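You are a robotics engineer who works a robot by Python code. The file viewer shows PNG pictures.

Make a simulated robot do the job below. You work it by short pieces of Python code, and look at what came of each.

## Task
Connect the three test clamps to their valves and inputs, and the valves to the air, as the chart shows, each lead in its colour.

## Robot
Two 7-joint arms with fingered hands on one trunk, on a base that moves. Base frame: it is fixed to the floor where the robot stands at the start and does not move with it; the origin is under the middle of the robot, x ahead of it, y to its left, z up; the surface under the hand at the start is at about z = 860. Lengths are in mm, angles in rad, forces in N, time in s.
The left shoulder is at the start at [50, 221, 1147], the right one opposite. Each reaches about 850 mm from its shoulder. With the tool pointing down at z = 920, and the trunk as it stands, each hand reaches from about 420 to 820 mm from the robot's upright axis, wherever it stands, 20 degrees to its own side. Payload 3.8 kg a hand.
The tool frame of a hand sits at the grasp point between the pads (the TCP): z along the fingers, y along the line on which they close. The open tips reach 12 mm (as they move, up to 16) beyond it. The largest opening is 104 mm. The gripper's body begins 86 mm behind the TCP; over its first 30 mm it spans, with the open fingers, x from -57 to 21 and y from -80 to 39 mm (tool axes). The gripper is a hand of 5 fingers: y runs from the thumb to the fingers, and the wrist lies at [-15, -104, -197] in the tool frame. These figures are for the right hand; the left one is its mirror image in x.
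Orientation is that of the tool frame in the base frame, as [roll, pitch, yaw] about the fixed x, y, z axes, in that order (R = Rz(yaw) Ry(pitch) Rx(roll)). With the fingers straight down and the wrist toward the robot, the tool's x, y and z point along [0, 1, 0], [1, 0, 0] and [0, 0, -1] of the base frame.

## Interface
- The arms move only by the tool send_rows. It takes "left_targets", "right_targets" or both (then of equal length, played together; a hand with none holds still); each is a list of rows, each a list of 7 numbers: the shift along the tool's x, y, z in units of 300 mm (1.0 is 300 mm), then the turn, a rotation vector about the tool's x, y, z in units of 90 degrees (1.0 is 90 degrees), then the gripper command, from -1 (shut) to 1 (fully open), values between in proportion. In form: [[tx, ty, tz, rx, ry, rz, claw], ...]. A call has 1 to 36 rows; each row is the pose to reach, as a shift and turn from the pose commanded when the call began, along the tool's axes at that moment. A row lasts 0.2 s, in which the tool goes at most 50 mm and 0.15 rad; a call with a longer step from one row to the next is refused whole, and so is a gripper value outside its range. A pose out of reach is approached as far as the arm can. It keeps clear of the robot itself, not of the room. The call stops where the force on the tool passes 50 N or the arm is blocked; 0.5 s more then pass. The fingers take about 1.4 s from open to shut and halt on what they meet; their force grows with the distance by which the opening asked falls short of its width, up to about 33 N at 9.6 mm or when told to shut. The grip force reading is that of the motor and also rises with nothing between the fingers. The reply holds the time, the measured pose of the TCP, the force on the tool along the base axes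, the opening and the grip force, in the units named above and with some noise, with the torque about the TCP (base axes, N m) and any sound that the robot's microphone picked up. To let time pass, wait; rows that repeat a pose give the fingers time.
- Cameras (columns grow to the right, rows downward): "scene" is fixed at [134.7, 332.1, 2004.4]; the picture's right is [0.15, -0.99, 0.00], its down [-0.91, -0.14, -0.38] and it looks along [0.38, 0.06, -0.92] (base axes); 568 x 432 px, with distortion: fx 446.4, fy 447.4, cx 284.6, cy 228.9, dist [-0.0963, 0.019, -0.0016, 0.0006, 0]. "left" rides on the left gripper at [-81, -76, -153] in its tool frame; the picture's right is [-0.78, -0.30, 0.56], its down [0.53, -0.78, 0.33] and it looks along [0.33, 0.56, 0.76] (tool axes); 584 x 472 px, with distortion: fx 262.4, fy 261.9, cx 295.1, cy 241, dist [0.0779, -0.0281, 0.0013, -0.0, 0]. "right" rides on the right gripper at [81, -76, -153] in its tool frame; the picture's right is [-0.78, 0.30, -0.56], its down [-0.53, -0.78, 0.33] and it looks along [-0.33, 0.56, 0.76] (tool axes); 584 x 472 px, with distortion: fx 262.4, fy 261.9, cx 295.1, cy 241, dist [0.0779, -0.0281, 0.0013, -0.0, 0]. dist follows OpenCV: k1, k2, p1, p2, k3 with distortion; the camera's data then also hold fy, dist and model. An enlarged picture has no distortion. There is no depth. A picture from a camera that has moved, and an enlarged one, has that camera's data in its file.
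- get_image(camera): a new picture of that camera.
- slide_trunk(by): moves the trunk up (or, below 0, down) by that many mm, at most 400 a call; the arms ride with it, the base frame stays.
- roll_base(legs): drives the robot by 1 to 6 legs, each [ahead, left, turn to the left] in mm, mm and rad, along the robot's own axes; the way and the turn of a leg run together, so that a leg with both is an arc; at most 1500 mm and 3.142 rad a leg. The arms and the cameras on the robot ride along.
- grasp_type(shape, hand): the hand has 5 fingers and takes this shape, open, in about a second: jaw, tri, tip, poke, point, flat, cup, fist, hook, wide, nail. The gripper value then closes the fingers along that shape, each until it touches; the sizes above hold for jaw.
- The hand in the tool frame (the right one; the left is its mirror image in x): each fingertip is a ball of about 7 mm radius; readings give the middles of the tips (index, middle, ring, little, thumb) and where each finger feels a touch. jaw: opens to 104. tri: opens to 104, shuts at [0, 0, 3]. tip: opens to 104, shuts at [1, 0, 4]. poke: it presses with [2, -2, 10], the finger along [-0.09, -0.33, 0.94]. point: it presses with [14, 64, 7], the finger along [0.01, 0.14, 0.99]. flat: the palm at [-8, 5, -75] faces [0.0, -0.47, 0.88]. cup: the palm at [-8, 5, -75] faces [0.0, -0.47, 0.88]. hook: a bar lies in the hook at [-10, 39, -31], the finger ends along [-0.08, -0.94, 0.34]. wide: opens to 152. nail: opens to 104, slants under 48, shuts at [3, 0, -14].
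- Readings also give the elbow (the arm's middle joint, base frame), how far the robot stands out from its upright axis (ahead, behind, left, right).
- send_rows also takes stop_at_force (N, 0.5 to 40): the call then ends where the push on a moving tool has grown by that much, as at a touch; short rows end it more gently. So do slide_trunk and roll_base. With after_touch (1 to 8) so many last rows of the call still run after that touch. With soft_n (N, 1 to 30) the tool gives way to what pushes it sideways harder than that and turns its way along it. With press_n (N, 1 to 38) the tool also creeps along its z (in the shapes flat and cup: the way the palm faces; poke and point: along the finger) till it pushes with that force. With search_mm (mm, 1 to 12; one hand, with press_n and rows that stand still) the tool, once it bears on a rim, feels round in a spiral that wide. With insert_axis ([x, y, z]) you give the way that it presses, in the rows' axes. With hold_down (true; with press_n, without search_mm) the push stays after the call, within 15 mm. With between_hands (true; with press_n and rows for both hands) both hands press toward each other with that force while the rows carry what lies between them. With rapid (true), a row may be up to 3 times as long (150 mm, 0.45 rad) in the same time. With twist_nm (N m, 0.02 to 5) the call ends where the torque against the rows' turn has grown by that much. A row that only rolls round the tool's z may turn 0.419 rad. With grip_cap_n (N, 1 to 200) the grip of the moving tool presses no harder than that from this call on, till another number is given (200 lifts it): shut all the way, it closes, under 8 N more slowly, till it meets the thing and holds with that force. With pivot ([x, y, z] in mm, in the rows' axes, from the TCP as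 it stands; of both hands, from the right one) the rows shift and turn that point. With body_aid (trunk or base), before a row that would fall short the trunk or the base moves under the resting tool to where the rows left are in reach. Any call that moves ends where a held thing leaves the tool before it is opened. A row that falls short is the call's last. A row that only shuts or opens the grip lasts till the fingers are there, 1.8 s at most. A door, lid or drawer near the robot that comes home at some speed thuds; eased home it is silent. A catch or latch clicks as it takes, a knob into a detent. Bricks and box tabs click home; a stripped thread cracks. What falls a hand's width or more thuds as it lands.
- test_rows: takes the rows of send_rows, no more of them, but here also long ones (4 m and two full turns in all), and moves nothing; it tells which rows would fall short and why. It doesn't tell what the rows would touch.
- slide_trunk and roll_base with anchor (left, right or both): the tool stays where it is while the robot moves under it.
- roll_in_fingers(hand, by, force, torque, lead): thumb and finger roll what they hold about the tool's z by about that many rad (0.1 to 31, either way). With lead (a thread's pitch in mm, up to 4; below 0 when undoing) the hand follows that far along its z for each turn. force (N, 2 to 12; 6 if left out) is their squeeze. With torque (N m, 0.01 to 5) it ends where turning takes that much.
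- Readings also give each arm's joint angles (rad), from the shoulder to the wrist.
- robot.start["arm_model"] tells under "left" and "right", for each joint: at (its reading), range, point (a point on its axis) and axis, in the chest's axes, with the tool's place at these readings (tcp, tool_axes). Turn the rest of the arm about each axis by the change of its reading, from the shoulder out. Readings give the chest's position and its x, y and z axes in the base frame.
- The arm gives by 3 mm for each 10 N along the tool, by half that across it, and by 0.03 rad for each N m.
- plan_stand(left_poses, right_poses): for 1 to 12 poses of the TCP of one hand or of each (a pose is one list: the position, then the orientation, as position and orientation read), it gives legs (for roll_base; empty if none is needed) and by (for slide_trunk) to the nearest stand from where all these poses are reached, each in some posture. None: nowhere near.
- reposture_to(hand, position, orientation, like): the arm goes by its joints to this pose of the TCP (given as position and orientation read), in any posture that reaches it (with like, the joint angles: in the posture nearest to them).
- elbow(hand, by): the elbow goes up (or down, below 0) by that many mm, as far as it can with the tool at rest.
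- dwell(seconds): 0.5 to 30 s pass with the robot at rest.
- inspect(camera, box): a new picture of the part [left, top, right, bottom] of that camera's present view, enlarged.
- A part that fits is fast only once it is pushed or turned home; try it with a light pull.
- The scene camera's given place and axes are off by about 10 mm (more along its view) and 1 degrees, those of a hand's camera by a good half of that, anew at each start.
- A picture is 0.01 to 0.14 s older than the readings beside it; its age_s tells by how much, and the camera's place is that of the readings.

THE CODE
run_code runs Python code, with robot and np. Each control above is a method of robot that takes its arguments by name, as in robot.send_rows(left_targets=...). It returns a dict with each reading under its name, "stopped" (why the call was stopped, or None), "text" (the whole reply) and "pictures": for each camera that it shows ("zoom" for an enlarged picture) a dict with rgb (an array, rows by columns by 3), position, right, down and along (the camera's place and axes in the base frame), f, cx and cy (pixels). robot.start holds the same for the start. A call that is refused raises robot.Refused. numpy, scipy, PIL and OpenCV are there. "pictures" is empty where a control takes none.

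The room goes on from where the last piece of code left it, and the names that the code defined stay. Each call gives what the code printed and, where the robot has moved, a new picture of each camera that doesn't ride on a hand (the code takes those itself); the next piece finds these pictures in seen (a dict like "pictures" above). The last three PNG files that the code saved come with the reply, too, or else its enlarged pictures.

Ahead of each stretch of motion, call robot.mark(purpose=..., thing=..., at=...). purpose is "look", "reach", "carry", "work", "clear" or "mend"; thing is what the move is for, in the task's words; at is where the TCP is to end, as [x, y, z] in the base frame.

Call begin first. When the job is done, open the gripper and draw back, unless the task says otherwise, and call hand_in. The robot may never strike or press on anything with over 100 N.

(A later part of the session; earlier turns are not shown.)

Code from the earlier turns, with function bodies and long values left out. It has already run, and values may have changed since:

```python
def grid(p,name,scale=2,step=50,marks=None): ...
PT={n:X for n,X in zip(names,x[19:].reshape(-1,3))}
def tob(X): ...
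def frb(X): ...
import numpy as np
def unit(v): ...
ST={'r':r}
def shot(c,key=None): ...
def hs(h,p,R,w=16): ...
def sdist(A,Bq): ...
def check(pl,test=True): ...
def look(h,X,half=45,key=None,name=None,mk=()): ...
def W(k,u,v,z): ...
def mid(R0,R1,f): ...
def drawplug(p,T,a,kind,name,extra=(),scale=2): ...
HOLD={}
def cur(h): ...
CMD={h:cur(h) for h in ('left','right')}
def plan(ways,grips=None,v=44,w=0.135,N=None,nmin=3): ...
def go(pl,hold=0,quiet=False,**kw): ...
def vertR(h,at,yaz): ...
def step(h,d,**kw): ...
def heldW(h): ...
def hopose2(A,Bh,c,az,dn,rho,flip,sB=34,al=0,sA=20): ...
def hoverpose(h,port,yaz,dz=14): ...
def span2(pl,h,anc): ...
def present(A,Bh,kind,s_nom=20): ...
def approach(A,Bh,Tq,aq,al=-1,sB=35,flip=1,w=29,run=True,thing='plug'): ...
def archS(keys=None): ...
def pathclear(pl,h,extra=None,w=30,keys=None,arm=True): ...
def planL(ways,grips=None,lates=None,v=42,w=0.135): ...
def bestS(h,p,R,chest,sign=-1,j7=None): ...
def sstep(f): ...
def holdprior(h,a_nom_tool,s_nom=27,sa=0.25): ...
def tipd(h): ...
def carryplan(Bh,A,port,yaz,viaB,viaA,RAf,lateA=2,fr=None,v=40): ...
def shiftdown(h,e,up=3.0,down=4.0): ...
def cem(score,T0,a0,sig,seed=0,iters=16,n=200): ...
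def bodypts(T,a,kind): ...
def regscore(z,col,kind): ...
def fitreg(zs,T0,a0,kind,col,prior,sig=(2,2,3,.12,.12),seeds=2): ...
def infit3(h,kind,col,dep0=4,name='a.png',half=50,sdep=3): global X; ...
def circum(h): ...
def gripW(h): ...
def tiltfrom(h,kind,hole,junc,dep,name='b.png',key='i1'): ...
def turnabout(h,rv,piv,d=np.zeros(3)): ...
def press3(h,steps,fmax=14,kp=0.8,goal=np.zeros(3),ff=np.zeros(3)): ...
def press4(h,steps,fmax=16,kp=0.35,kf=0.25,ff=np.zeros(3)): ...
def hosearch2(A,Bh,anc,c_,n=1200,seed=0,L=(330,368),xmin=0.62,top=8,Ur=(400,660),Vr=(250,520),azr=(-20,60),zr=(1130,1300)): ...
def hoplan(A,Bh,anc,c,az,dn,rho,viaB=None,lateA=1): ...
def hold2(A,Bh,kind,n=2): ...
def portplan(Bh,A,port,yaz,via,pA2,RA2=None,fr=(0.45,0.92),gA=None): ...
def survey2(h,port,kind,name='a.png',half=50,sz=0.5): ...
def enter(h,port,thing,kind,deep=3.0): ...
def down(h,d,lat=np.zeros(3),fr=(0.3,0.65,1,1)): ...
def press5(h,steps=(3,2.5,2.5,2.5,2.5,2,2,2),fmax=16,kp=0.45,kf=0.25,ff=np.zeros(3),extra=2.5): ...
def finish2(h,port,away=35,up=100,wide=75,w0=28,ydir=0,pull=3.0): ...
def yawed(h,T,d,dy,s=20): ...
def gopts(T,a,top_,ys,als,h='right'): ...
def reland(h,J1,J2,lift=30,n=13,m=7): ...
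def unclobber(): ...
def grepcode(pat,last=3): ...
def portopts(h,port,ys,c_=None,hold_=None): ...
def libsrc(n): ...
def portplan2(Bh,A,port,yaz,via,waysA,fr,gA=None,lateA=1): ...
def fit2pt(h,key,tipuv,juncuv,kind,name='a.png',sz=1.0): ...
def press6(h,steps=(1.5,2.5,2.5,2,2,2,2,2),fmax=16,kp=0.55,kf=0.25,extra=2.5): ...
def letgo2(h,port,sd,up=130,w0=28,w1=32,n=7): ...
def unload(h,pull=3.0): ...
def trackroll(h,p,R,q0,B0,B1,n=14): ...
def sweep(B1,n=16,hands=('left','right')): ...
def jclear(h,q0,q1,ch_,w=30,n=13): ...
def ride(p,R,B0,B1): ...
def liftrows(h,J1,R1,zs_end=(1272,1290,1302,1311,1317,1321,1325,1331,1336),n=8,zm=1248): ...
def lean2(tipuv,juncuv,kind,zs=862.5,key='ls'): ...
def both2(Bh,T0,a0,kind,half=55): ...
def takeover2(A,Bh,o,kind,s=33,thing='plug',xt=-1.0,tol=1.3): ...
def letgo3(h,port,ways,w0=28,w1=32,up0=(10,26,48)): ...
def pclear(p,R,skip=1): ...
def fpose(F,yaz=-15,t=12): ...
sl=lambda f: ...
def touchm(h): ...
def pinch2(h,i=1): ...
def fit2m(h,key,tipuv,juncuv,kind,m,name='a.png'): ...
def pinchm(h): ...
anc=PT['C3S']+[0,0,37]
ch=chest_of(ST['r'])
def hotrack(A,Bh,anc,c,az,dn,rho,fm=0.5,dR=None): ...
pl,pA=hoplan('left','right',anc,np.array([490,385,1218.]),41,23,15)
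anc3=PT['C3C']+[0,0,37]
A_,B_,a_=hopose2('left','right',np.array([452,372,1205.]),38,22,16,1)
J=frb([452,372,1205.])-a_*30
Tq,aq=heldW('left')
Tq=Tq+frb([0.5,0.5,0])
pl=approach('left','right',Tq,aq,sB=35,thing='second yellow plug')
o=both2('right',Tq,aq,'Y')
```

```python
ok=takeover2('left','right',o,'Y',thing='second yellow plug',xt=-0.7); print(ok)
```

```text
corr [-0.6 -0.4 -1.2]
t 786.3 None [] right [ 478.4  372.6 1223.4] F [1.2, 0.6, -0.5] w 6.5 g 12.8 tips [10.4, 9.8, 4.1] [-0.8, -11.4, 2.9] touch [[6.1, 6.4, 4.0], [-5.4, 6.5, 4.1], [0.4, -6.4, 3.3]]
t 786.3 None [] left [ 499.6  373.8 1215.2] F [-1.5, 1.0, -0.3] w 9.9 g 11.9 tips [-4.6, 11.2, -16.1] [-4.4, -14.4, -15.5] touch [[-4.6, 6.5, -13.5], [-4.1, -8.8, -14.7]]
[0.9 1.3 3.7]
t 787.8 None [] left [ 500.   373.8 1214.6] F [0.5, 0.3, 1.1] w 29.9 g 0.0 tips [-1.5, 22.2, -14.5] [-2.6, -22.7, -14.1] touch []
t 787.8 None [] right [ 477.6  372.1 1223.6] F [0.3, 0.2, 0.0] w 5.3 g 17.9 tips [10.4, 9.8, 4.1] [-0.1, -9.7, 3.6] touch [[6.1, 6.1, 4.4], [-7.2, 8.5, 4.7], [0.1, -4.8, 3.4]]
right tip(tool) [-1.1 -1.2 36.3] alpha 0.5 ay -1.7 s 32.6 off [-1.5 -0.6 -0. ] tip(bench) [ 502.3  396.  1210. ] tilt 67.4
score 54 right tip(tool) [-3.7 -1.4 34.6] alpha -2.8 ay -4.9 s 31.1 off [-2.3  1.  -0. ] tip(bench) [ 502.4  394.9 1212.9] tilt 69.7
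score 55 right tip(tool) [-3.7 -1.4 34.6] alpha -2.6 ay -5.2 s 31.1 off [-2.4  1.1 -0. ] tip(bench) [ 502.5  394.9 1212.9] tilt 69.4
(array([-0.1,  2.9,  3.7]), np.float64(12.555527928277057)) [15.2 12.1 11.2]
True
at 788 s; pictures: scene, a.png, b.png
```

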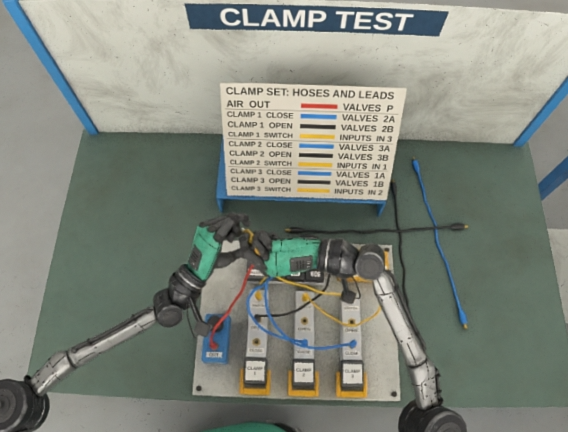

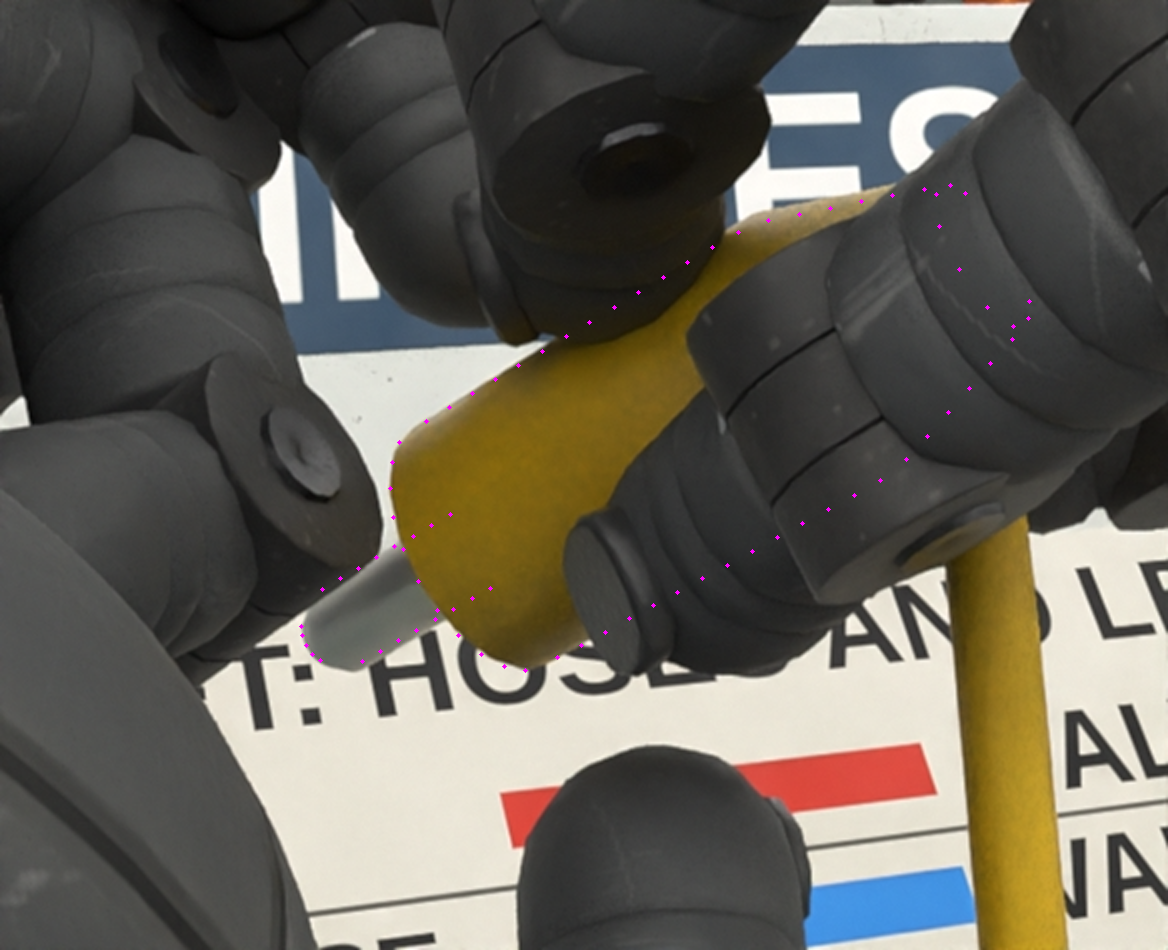

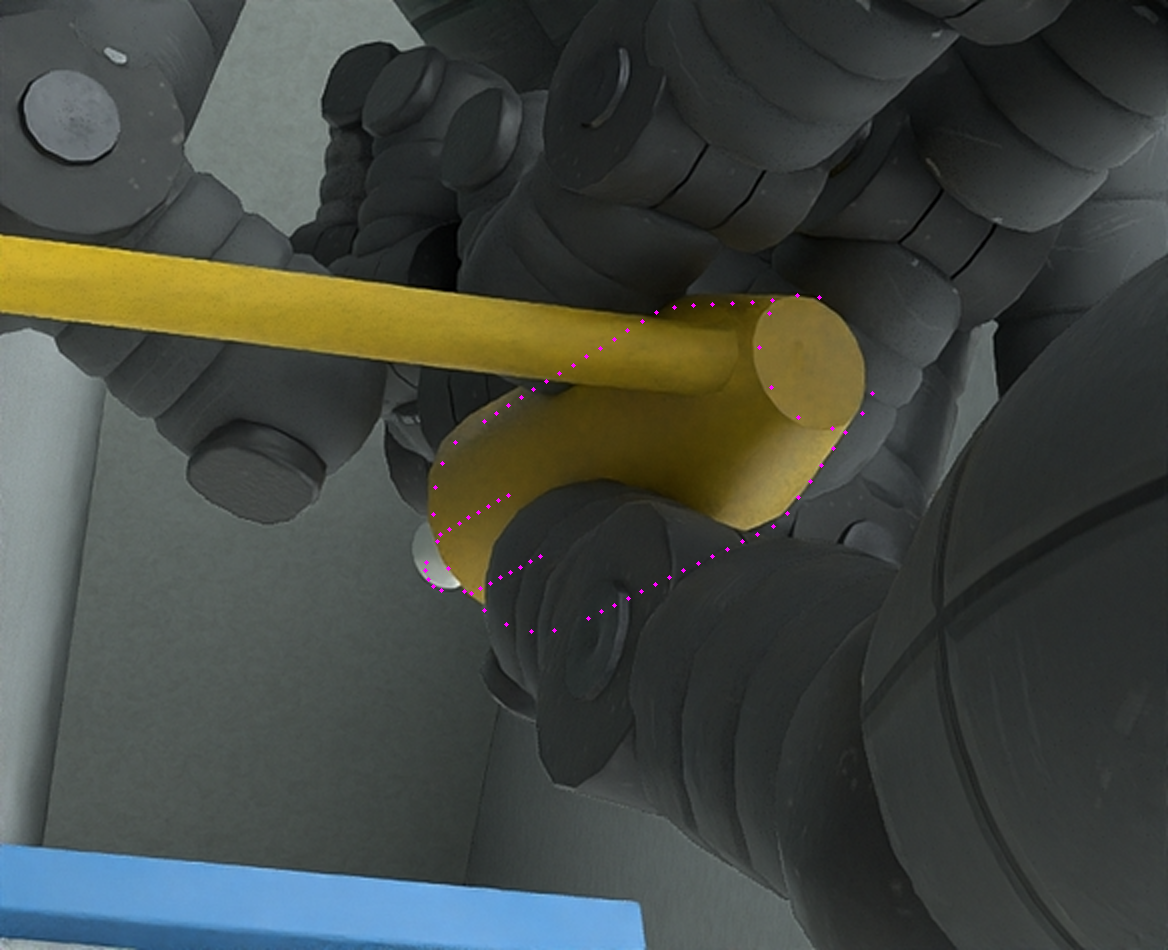

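```python
portopts('right','IN2',[25,35,45,55],ch,HOLD['right'])
RLr=vertR('left',np.array([0,0,1.]),-15); pLr=frb([400,740,1200]); print(bestS('left',pLr,RLr,ch))
pL,RL=CMD['left']
waysA=[(frb([470,520,1235]),mid(RL,RLr,0.35)),(pLr,RLr)]
Tt,at=HOLD['right']
via=[[490,220,1230],[570,110,1135],[590,108,1040],[578,110,985]]
pl,pH=portplan2('right','left','IN2',40,via,waysA,[0.35,0.85,1,1])
print([tob(p).round().astype(int).tolist() for p in pl['right'][0]])
for k in ('Y1','Y2','K1'): print(k,[round(sdist(hs('right',p_,R_,16),archS([k]))) for p_,R_ in zip(pl['right'][0],pl['right'][1].as_matrix())][-12:])
```

```text
IN2 25 [(0.98, {'Y1': 4, 'Y2': 6}, 132, (40.2, 'in')), (0.97, {'Y1': 3, 'Y2': -6}, 108, (13.2, 'in'))]
IN2 35 [(0.85, {'Y1': 12, 'Y2': 7}, 129, (40.2, 'in')), (0.84, {'Y1': 12, 'Y2': -4}, 106, (13.2, 'in'))]
IN2 45 [(0.7, {'Y1': 9, 'Y2': 8}, 127, (40.2, 'in')), (0.69, {'Y1': 8, 'Y2': 0}, 104, (13.2, 'in'))]
IN2 55 [(0.51, {'Y1': 5, 'Y2': 6}, 123, (40.2, 'in')), (0.5, {'Y1': 4, 'Y2': -2}, 101, (13.2, 'in'))]
(0.72, array([ 2.2,  0.8, -1.7,  1.5,  1.8, -1.2,  0.3]))
left N 20 clear 0 (99.0, 'table', [-2.0, 22.0, -14.0]) track (0.73, 0.22, 117) [2.58, 0.69, -2.16, 1.55, 2.08, -1.02, 0.23]
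right N 20 clear 19 (40.7, 'in', [0.0, -15.0, 3.0]) track (0.65, 0.28, 78) [1.3, 1.28, -1.11, 1.12, 1.96, -1.07, -0.77]
arm-arm 0 17
every row is in reach
left fingertips at the last pose, as now bent (base frame): [[330.0, 778.0, 1215.0], [306.0, 793.0, 1249.0], [305.0, 809.0, 1258.0], [306.0, 821.0, 1264.0], [286.0, 785.0, 1215.0]]
right fingertips at the last pose, as now bent (base frame): [[524.0, 190.0, 965.0], [540.0, 177.0, 964.0], [538.0, 149.0, 1031.0], [546.0, 139.0, 1035.0], [518.0, 169.0, 964.0]]
[351, 349, 330, 318, 310, 303, 297, 291, 283, 274, 265, 256, 245, 231, 212, 193, 172, 145, 123, 116]
[(17, 8), (42, 21), (64, 54), (95, 96), (135, 141), (178, 189), (215, 232), (253, 276)]
[[143, 99], [153, 99], [165, 99], [170, 99], [174, 99], [172, 99], [170, 99], [167, 99], [161, 99], [152, 99], [142, 99], [129, 99], [114, 99], [93, 99], [66, 99], [41, 99], [19, 86], [-10, 52], [7, 42], [7, 41]]
[[470, 367, 1227], [448, 350, 1237], [453, 313, 1237], [461, 285, 1236], [470, 263, 1234], [480, 242, 1232], [490, 220, 1230], [501, 198, 1225], [513, 176, 1216], [526, 156, 1204], [538, 137, 1190], [551, 123, 1172], [563, 113, 1151], [574, 110, 1125], [584, 109, 1089], [590, 108, 1051], [587, 109, 1013], [572, 110, 979], [551, 111, 970], [543, 111, 968]]
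Y1 [197, 182, 168, 153, 137, 118, 93, 69, 51, 32, 16, 10]
Y2 [161, 152, 142, 129, 114, 93, 66, 41, 19, -10, 7, 7]
K1 [206, 198, 188, 178, 165, 147, 126, 108, 95, 82, 70, 67]
at 788 s; pictures: scene
```

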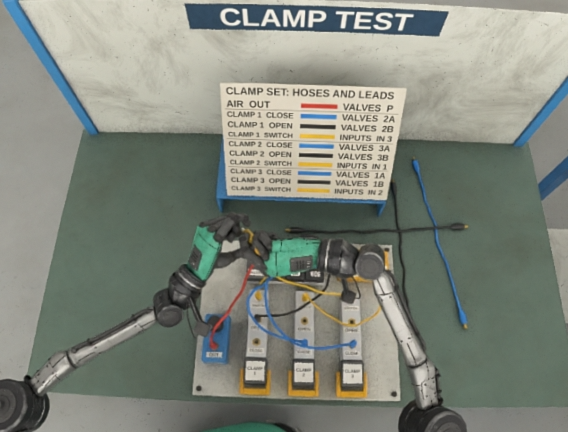

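```python
RLr=vertR('left',np.array([0,0,1.]),-12); pLr=frb([370,880,1160]); print(bestS('left',pLr,RLr,ch))
waysA=[(frb([465,540,1230]),mid(RL,RLr,0.35)),(pLr,RLr)]
pR,RR=CMD['right']; aw=heldW('right')[1]; pH,RH=hoverpose('right','IN2',38)
wB=[(pR-aw*20,RR),(pR-aw*40,RR),(frb([485,200,1235]),mid(RR,RH,0.35)),(frb([565,90,1150]),mid(RR,RH,0.85)),(frb([590,100,1060]),RH),(frb([588,106,1015]),RH)]
pl=planL({'right':wB,'left':[(pL-RL[:,2]*40,RL)]+waysA},None,{'left':1},v=40); check(pl); print(span2(pl,'right',anc)); pathclear(pl,'right',None,16,arm=False)
robot.mark(purpose='carry',thing='second yellow plug to INPUTS IN 2',at=[float(x) for x in pH])
go(pl,hold=1); print(np.round(ST['r']['left_joint angles'],2),ST['r']['right_fingertips'])
z=look('scene',frb([490,150,980]),90,'s1'); grid(z,'a.png'); grid(shot('right','r'),'b.png')
```

```text
(0.75, array([ 2.1,  1.1, -1.6,  1.6,  1.7, -1.3,  0.1]))
left N 20 clear 0 (99.0, 'table', [-2.0, 22.0, -14.0]) track (0.87, 0.19, 99) [2.51, 1.02, -2.14, 1.56, 1.95, -1.09, 0.03]
right N 20 clear 19 (88.4, 'in', [0.0, -15.0, 3.0]) track (0.55, 0.28, 57) [1.37, 1.03, -0.82, 0.8, 1.66, -1.29, -0.79]
arm-arm 0 17
every row is in reach
left fingertips at the last pose, as now bent (base frame): [[284.0, 915.0, 1174.0], [259.0, 928.0, 1208.0], [257.0, 944.0, 1217.0], [257.0, 956.0, 1223.0], [239.0, 919.0, 1174.0]]
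right fingertips at the last pose, as now bent (base frame): [[570.0, 190.0, 1012.0], [585.0, 177.0, 1011.0], [583.0, 149.0, 1078.0], [590.0, 139.0, 1082.0], [564.0, 170.0, 1011.0]]
[351, 350, 332, 318, 310, 303, 299, 296, 292, 286, 280, 274, 266, 258, 247, 230, 211, 190, 178, 174]
[[143, 99], [152, 99], [164, 99], [171, 99], [177, 99], [177, 99], [177, 99], [178, 99], [176, 99], [171, 99], [165, 99], [156, 99], [146, 99], [132, 99], [115, 99], [90, 99], [63, 99], [38, 99], [25, 96], [20, 88]]
["left joints allow a turn about the tool's z of: [1.396, -2.443]", "right joints allow a turn about the tool's z of: [2.443, -0.175]"]
err [ 0.4  0.9 -1.2] 0.003 t 792.3 None [] right [ 587.8  106.3 1016.5] F [-0.5, 1.2, -0.3] w 5.0 g 17.9 tips [9.8, 8.2, 3.7] [-0.5, -9.0, 2.9] touch [[5.9, 5.5, 4.8], [-6.4, 8.9, 4.7], [-0.1, -5.2, 3.3]]
err [ 0.4 -0.9 -1.5] 0.005 t 792.3 None [] left [ 372.4  880.6 1161. ] F [-0.1, 0.3, -0.5] w 29.9 g 0.0 tips [-1.5, 22.2, -14.5] [-2.6, -22.7, -14.1] touch []
[ 2.5  1.  -2.1  1.6  1.9 -1.1  0. ] [[9.8, 8.2, 3.7], [-9.7, 10.9, 3.5], [-24.8, -3.8, -65.6], [-37.0, -5.2, -69.7], [-0.5, -9.0, 2.9]]
at 792 s; pictures: scene, a.png, b.png
```

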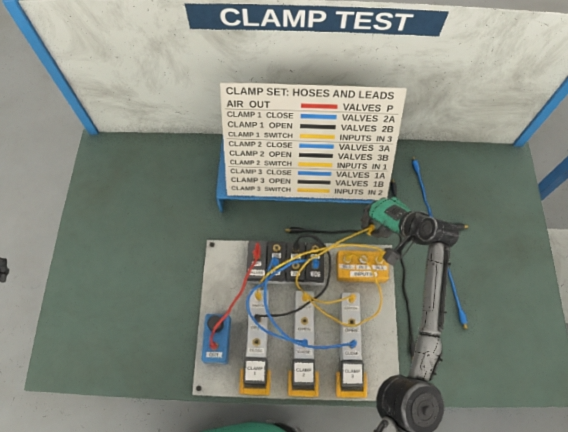

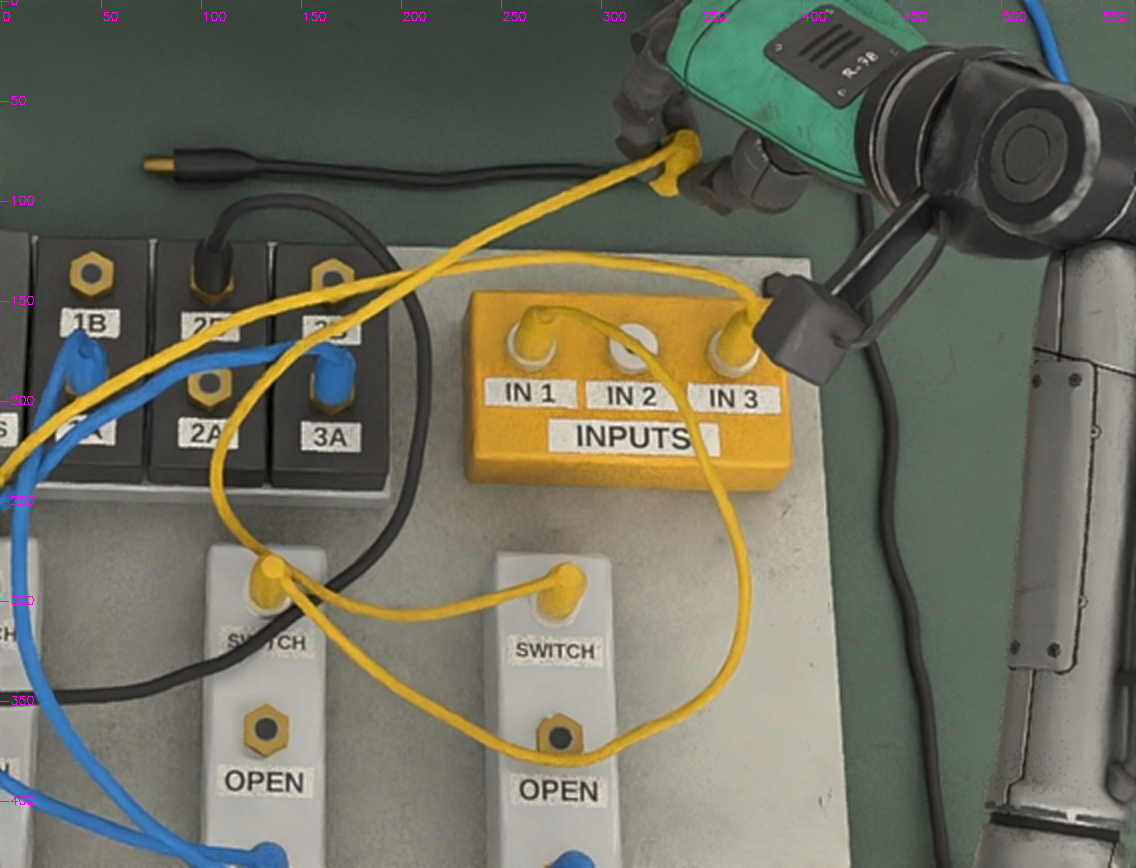

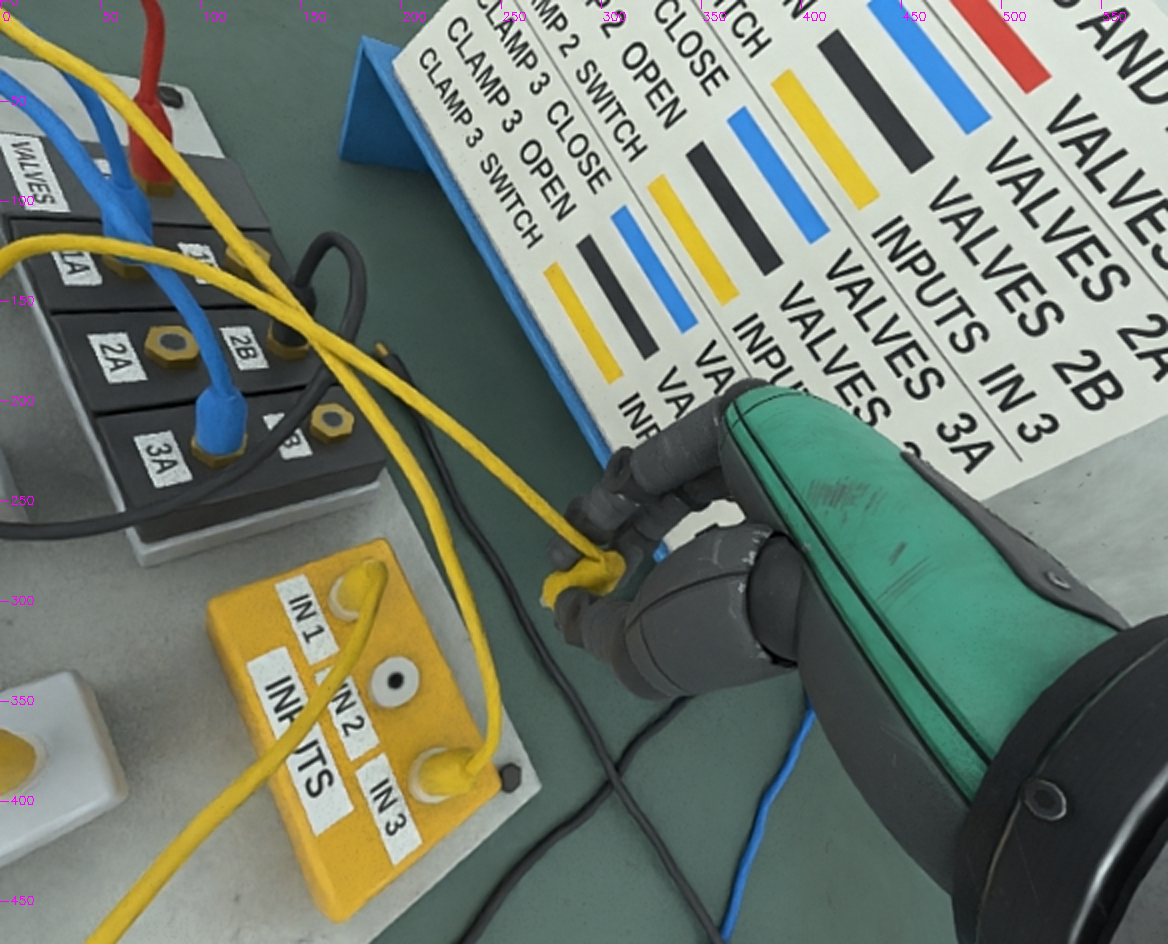

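```python
pl=plan({'right':[(frb([584,108,992]),RH),(frb([565,110,975]),RH),(pH,RH)]},v=22); check(pl,False)
go(pl,hold=1); print(ST['r']['right_fingertips'])
T,a,X=survey2('right','IN2','Y')
z=look('scene',frb([490,150,980]),90,'s1'); grid(z,'b.png')
```

```text
right N 6 clear 5 (40.7, 'in', [0.0, -15.0, 3.0]) track (0.08, 0.76, 75) [1.19, 1.28, -0.96, 1.16, 1.88, -1.07, -0.71]
arm-arm 0 536
["right joints allow a turn about the tool's z of: [2.793, -0.524]"]
err [ 1.6 -0.3  1.8] 0.003 t 794.0 None [] right [542.6 111.5 967.4] F [1.5, 0.5, 0.3] w 5.0 g 18.3 tips [9.8, 8.2, 3.7] [-0.5, -9.0, 2.9] touch [[6.3, 6.2, 3.7], [-7.6, 7.7, 4.2], [-0.2, -5.2, 2.8]]
[[9.8, 8.2, 3.7], [-9.7, 10.9, 3.5], [-24.8, -3.8, -65.6], [-37.0, -5.2, -69.7], [-0.5, -9.0, 2.9]]
score 17 right tip(tool) [-5.5 -1.5 34.6] alpha -5.1 ay -6.1 s 31.7 off [-2.5  1.6 -0.1] tip(bench) [545.1 109.2 931.4] tilt 2.7
  socket shift [-1.  -2.6 -0.6]  tip-hole [ 0.4  1.4 12.8]  axis [  1.1  -4.5 -99.9] hole px [498.5 590. ]
at 794 s; pictures: scene, a.png, b.png
```

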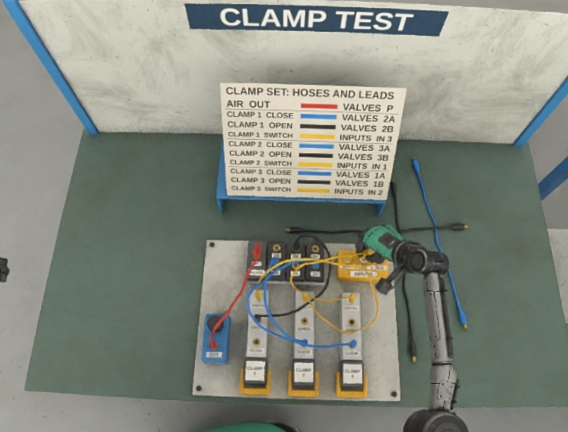

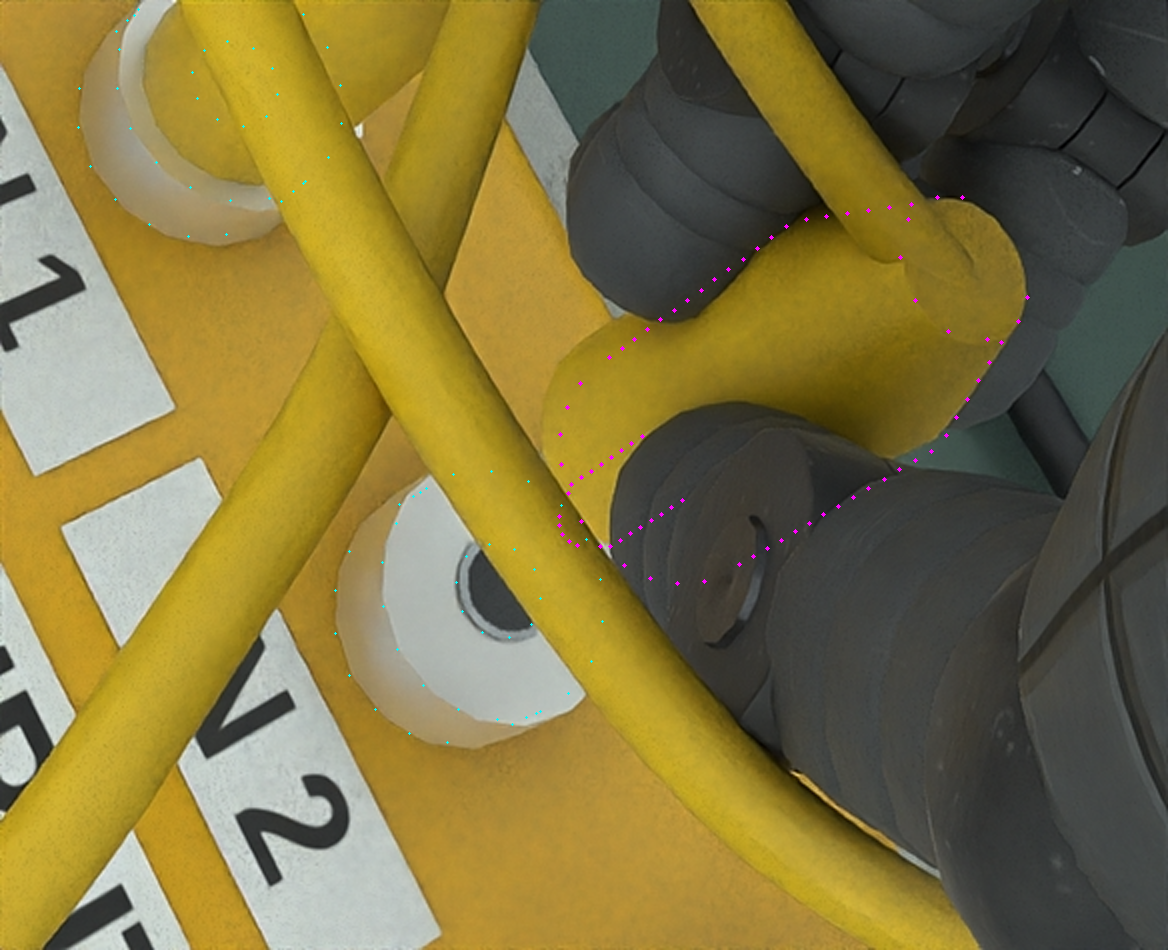

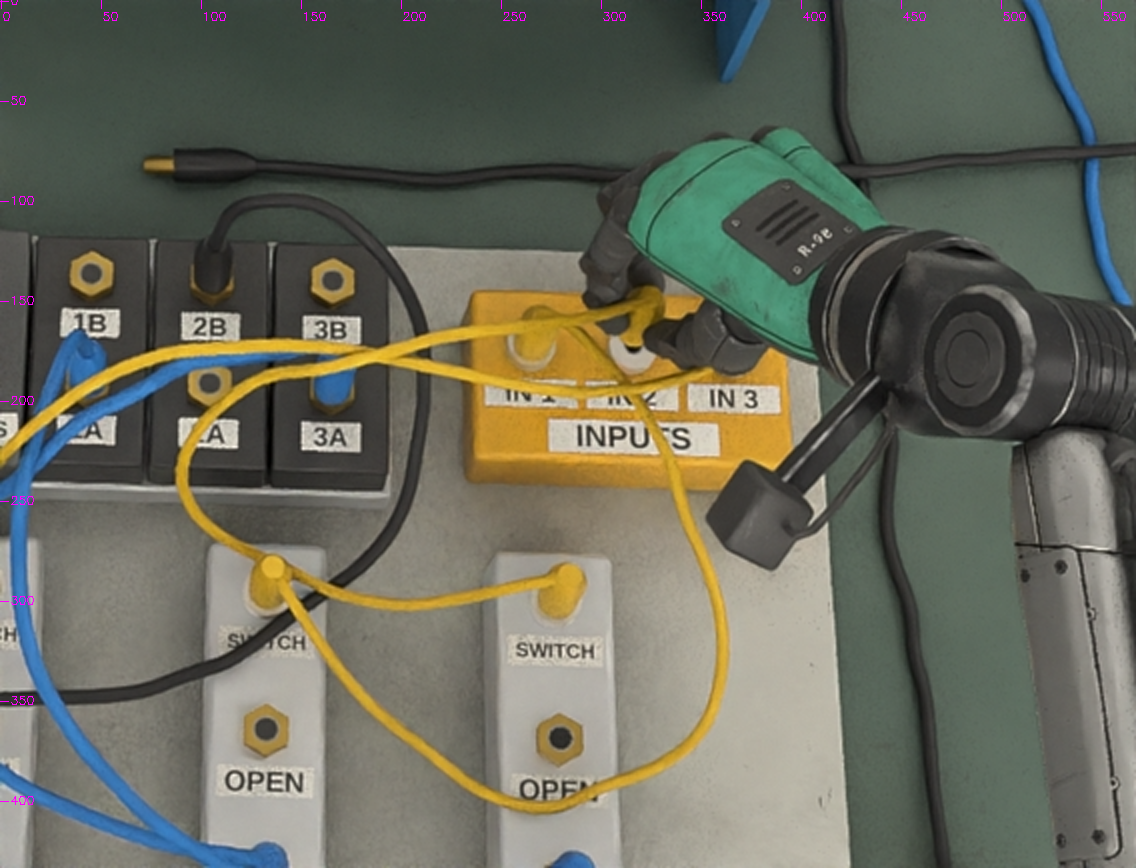

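```python
T,a=fit2pt('right','last_right',(566,508),(964,272),'Y',name='a.png')
X=W('last_right',503,587,PT['IN2'][2]-1.0); print(tob(X),tob(PT['IN2']),tob(T-X))
p,R=cur('right'); zs=look('scene',T+[0,0,15],14,'ls'); drawplug(zs,T,a,'Y','b.png',[X])
```

```text
right tip(tool) [-4.  -1.2 33.9] alpha -3.9 ay -4.8 s 30.9 off [-1.7  1.1 -0. ] tip(bench) [544.3 110.6 932.2] tilt 1.2
axis [   1.5   -1.4 -100. ] tipd [13.6 12.3 10.5] res [ 0.1  1.8  2.3 -0.8]
[545.3 107.8 918.3] [545.6 110.4 919.3] [-1.   2.8 13.9]
at 794 s; pictures: a.png, b.png
```

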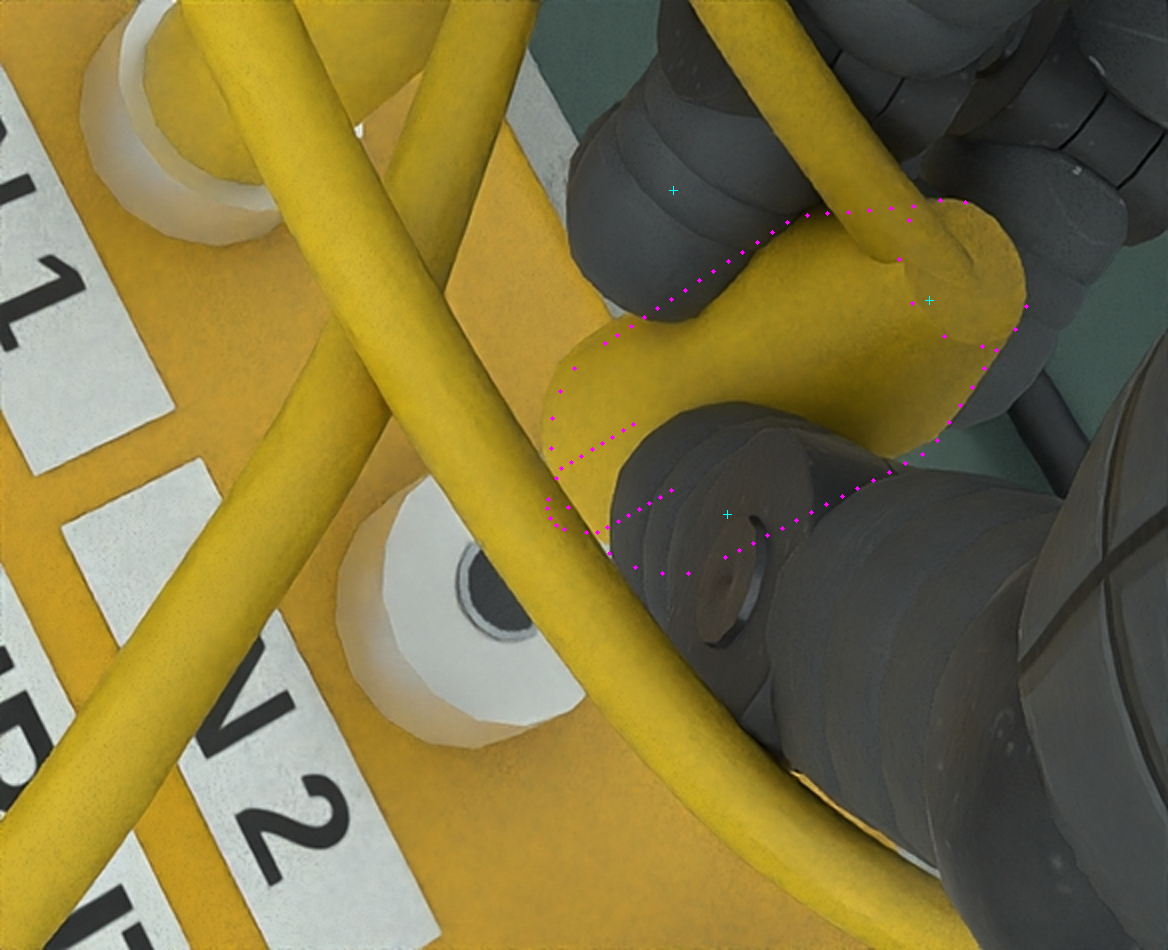

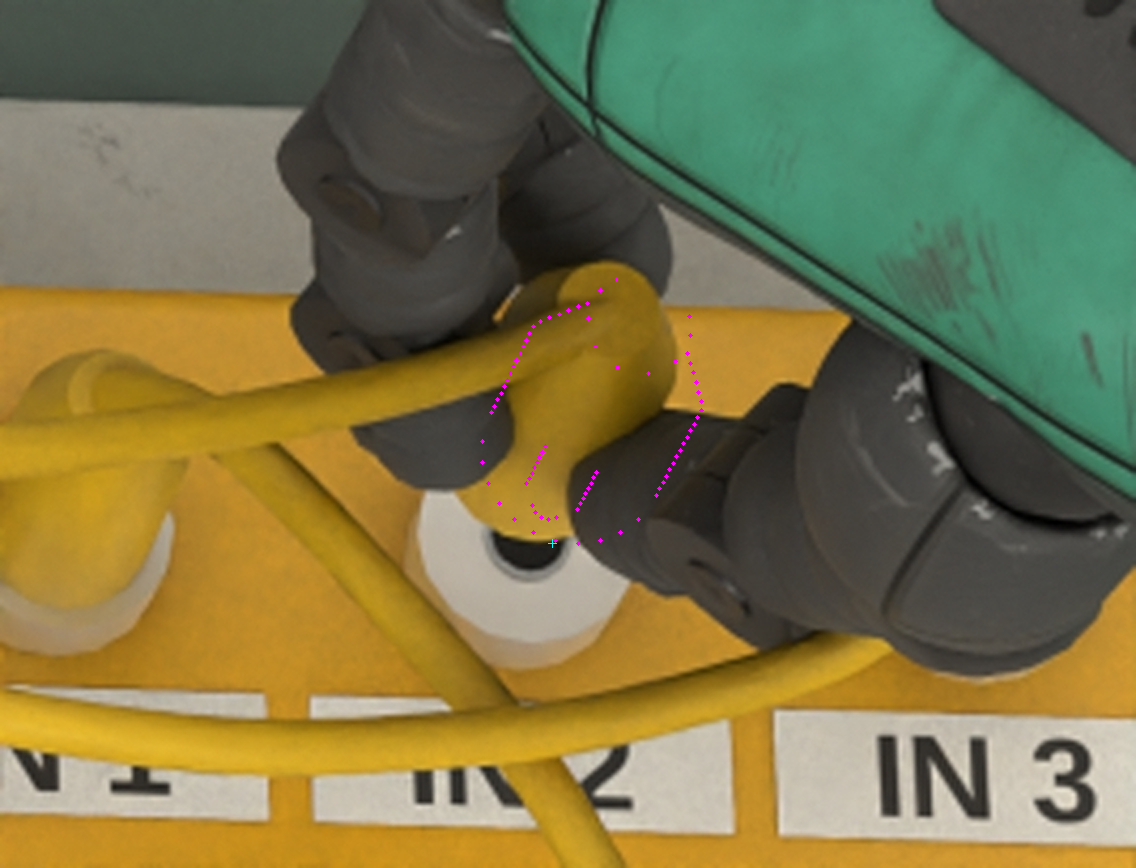

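```python
T,a=fit2pt('right','last_right',(559,504),(964,272),'Y',name='b.png')
enter('right','IN2','yellow plug into INPUTS IN 2','Y',deep=3.5)
p,R=cur('right'); zs=look('scene',X+[0,0,15],14,'ls'); drawplug(zs,*heldW('right'),'Y','c.png',[X])
```

```text
right tip(tool) [-3.3 -1.3 33.7] alpha -3.2 ay -4.7 s 30.6 off [-1.4  1.   0. ] tip(bench) [543.8 111.  932.4] tilt 0.6
axis [   0.9   -0.4 -100. ] tipd [13.3 12.6 10.3] res [ 0.   1.   2.3 -0.3]
tip [ 1.9 -0.6  4.1] F [-0.3 -0.6  1.4] g 18.3 None
tip [-0.5 -0.4  3.4] F [ 0.7 -0.2  0.1] g 17.7 None [] [[6.1, 6.3, 4.5], [-6.4, 7.7, 3.9], [0.6, -4.7, 3.0]]
tip [-0.3  0.5  0.2] F [-0.5 -0.5  5.2] grip [ 0.5  2.2 30.8] (array([-0.9,  2.9,  3.4]), np.float64(11.91132733184905))
at 797 s; pictures: scene, b.png, a.png, c.png
```

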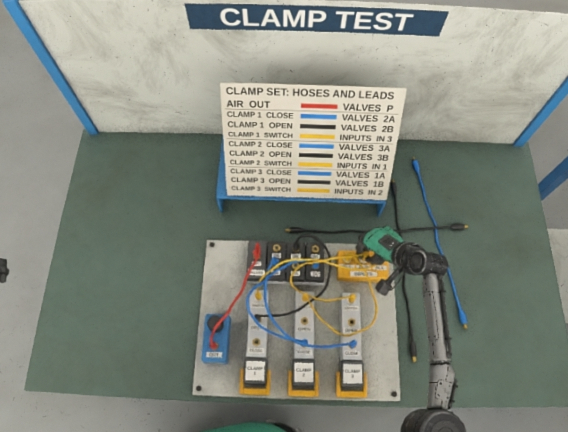

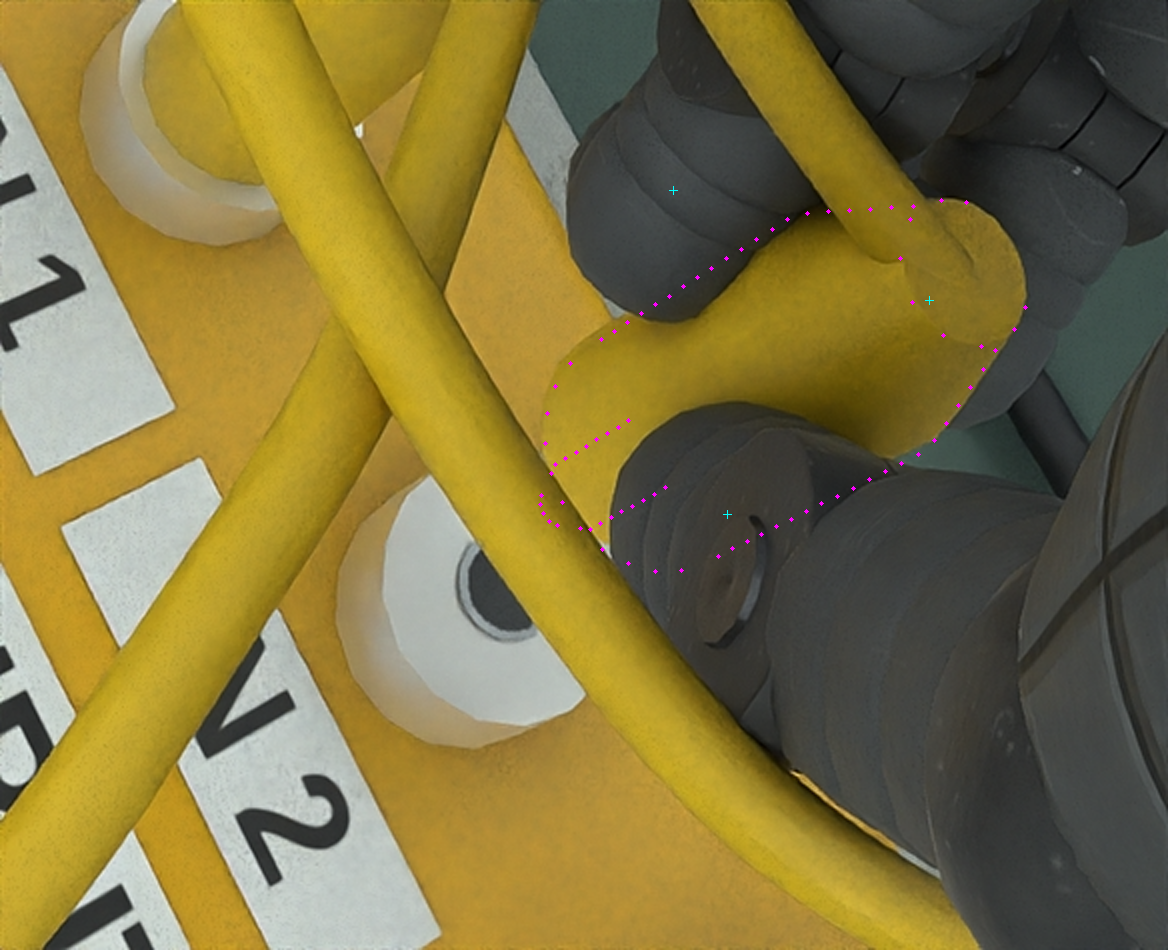

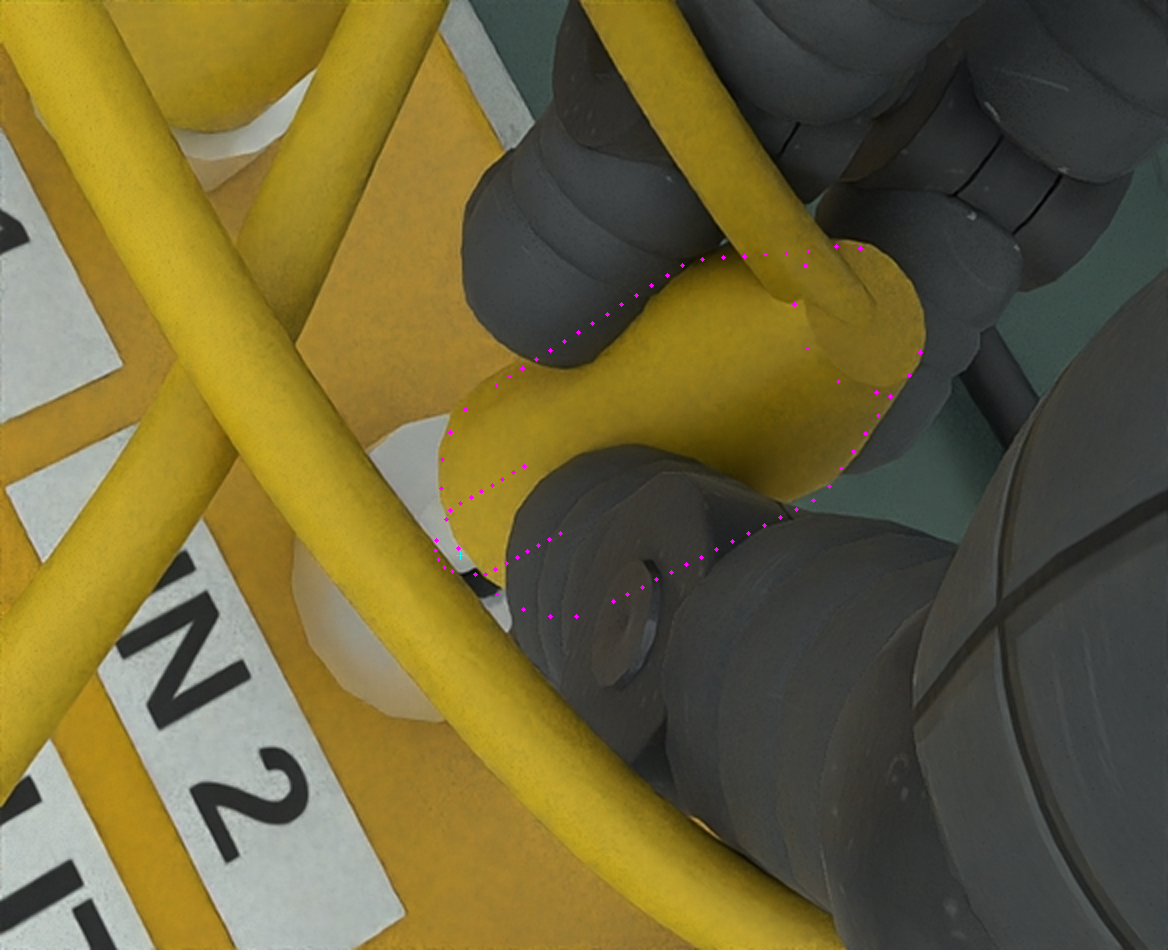

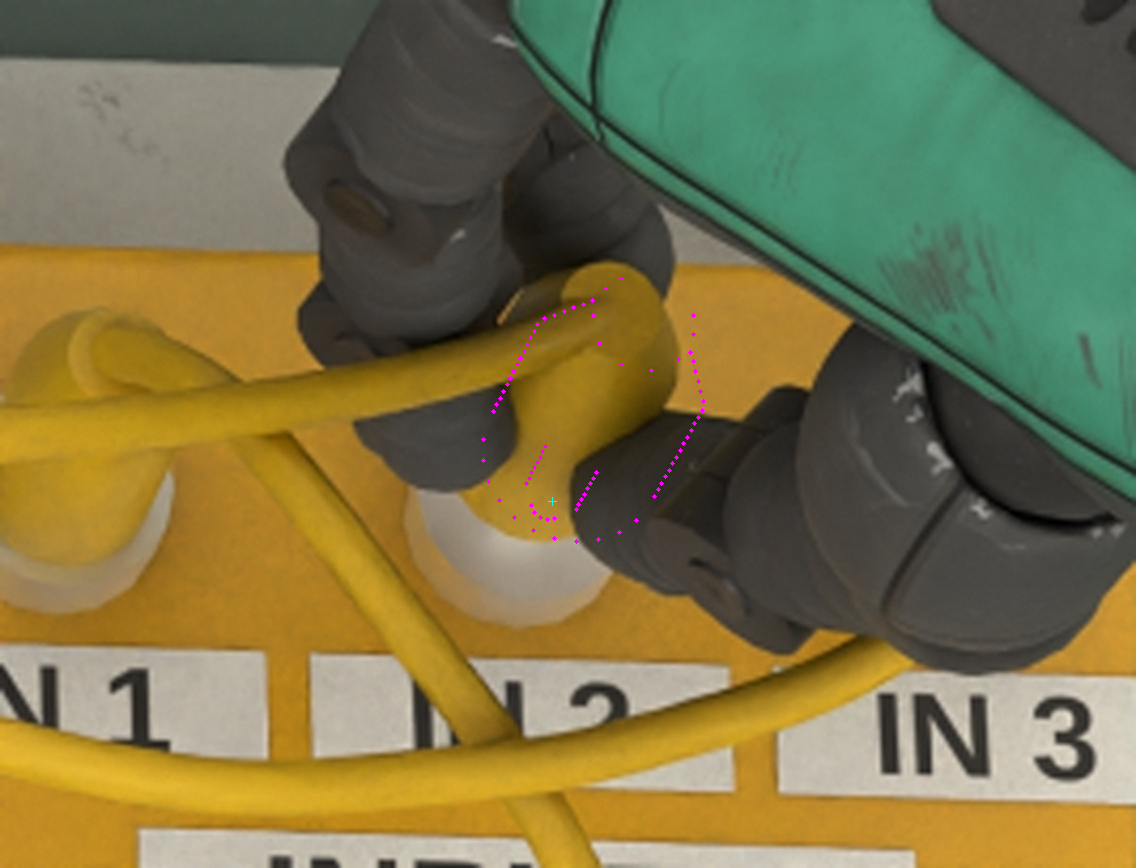

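```python
step('right',frb([0.6,-1.2,0.8]))
z=look('right',X+[0,0,18],50,'i1'); drawplug(z,*heldW('right'),'Y','a.png',[X])
```

```text
tip [ 1.6 -0.1 -2.5] F [ 0.8 -0.3  2.8] g 18.0 None [] [[5.7, 5.7, 4.0], [-6.6, 8.2, 4.8], [0.3, -3.4, 3.2]]
at 798 s; pictures: scene, a.png
```

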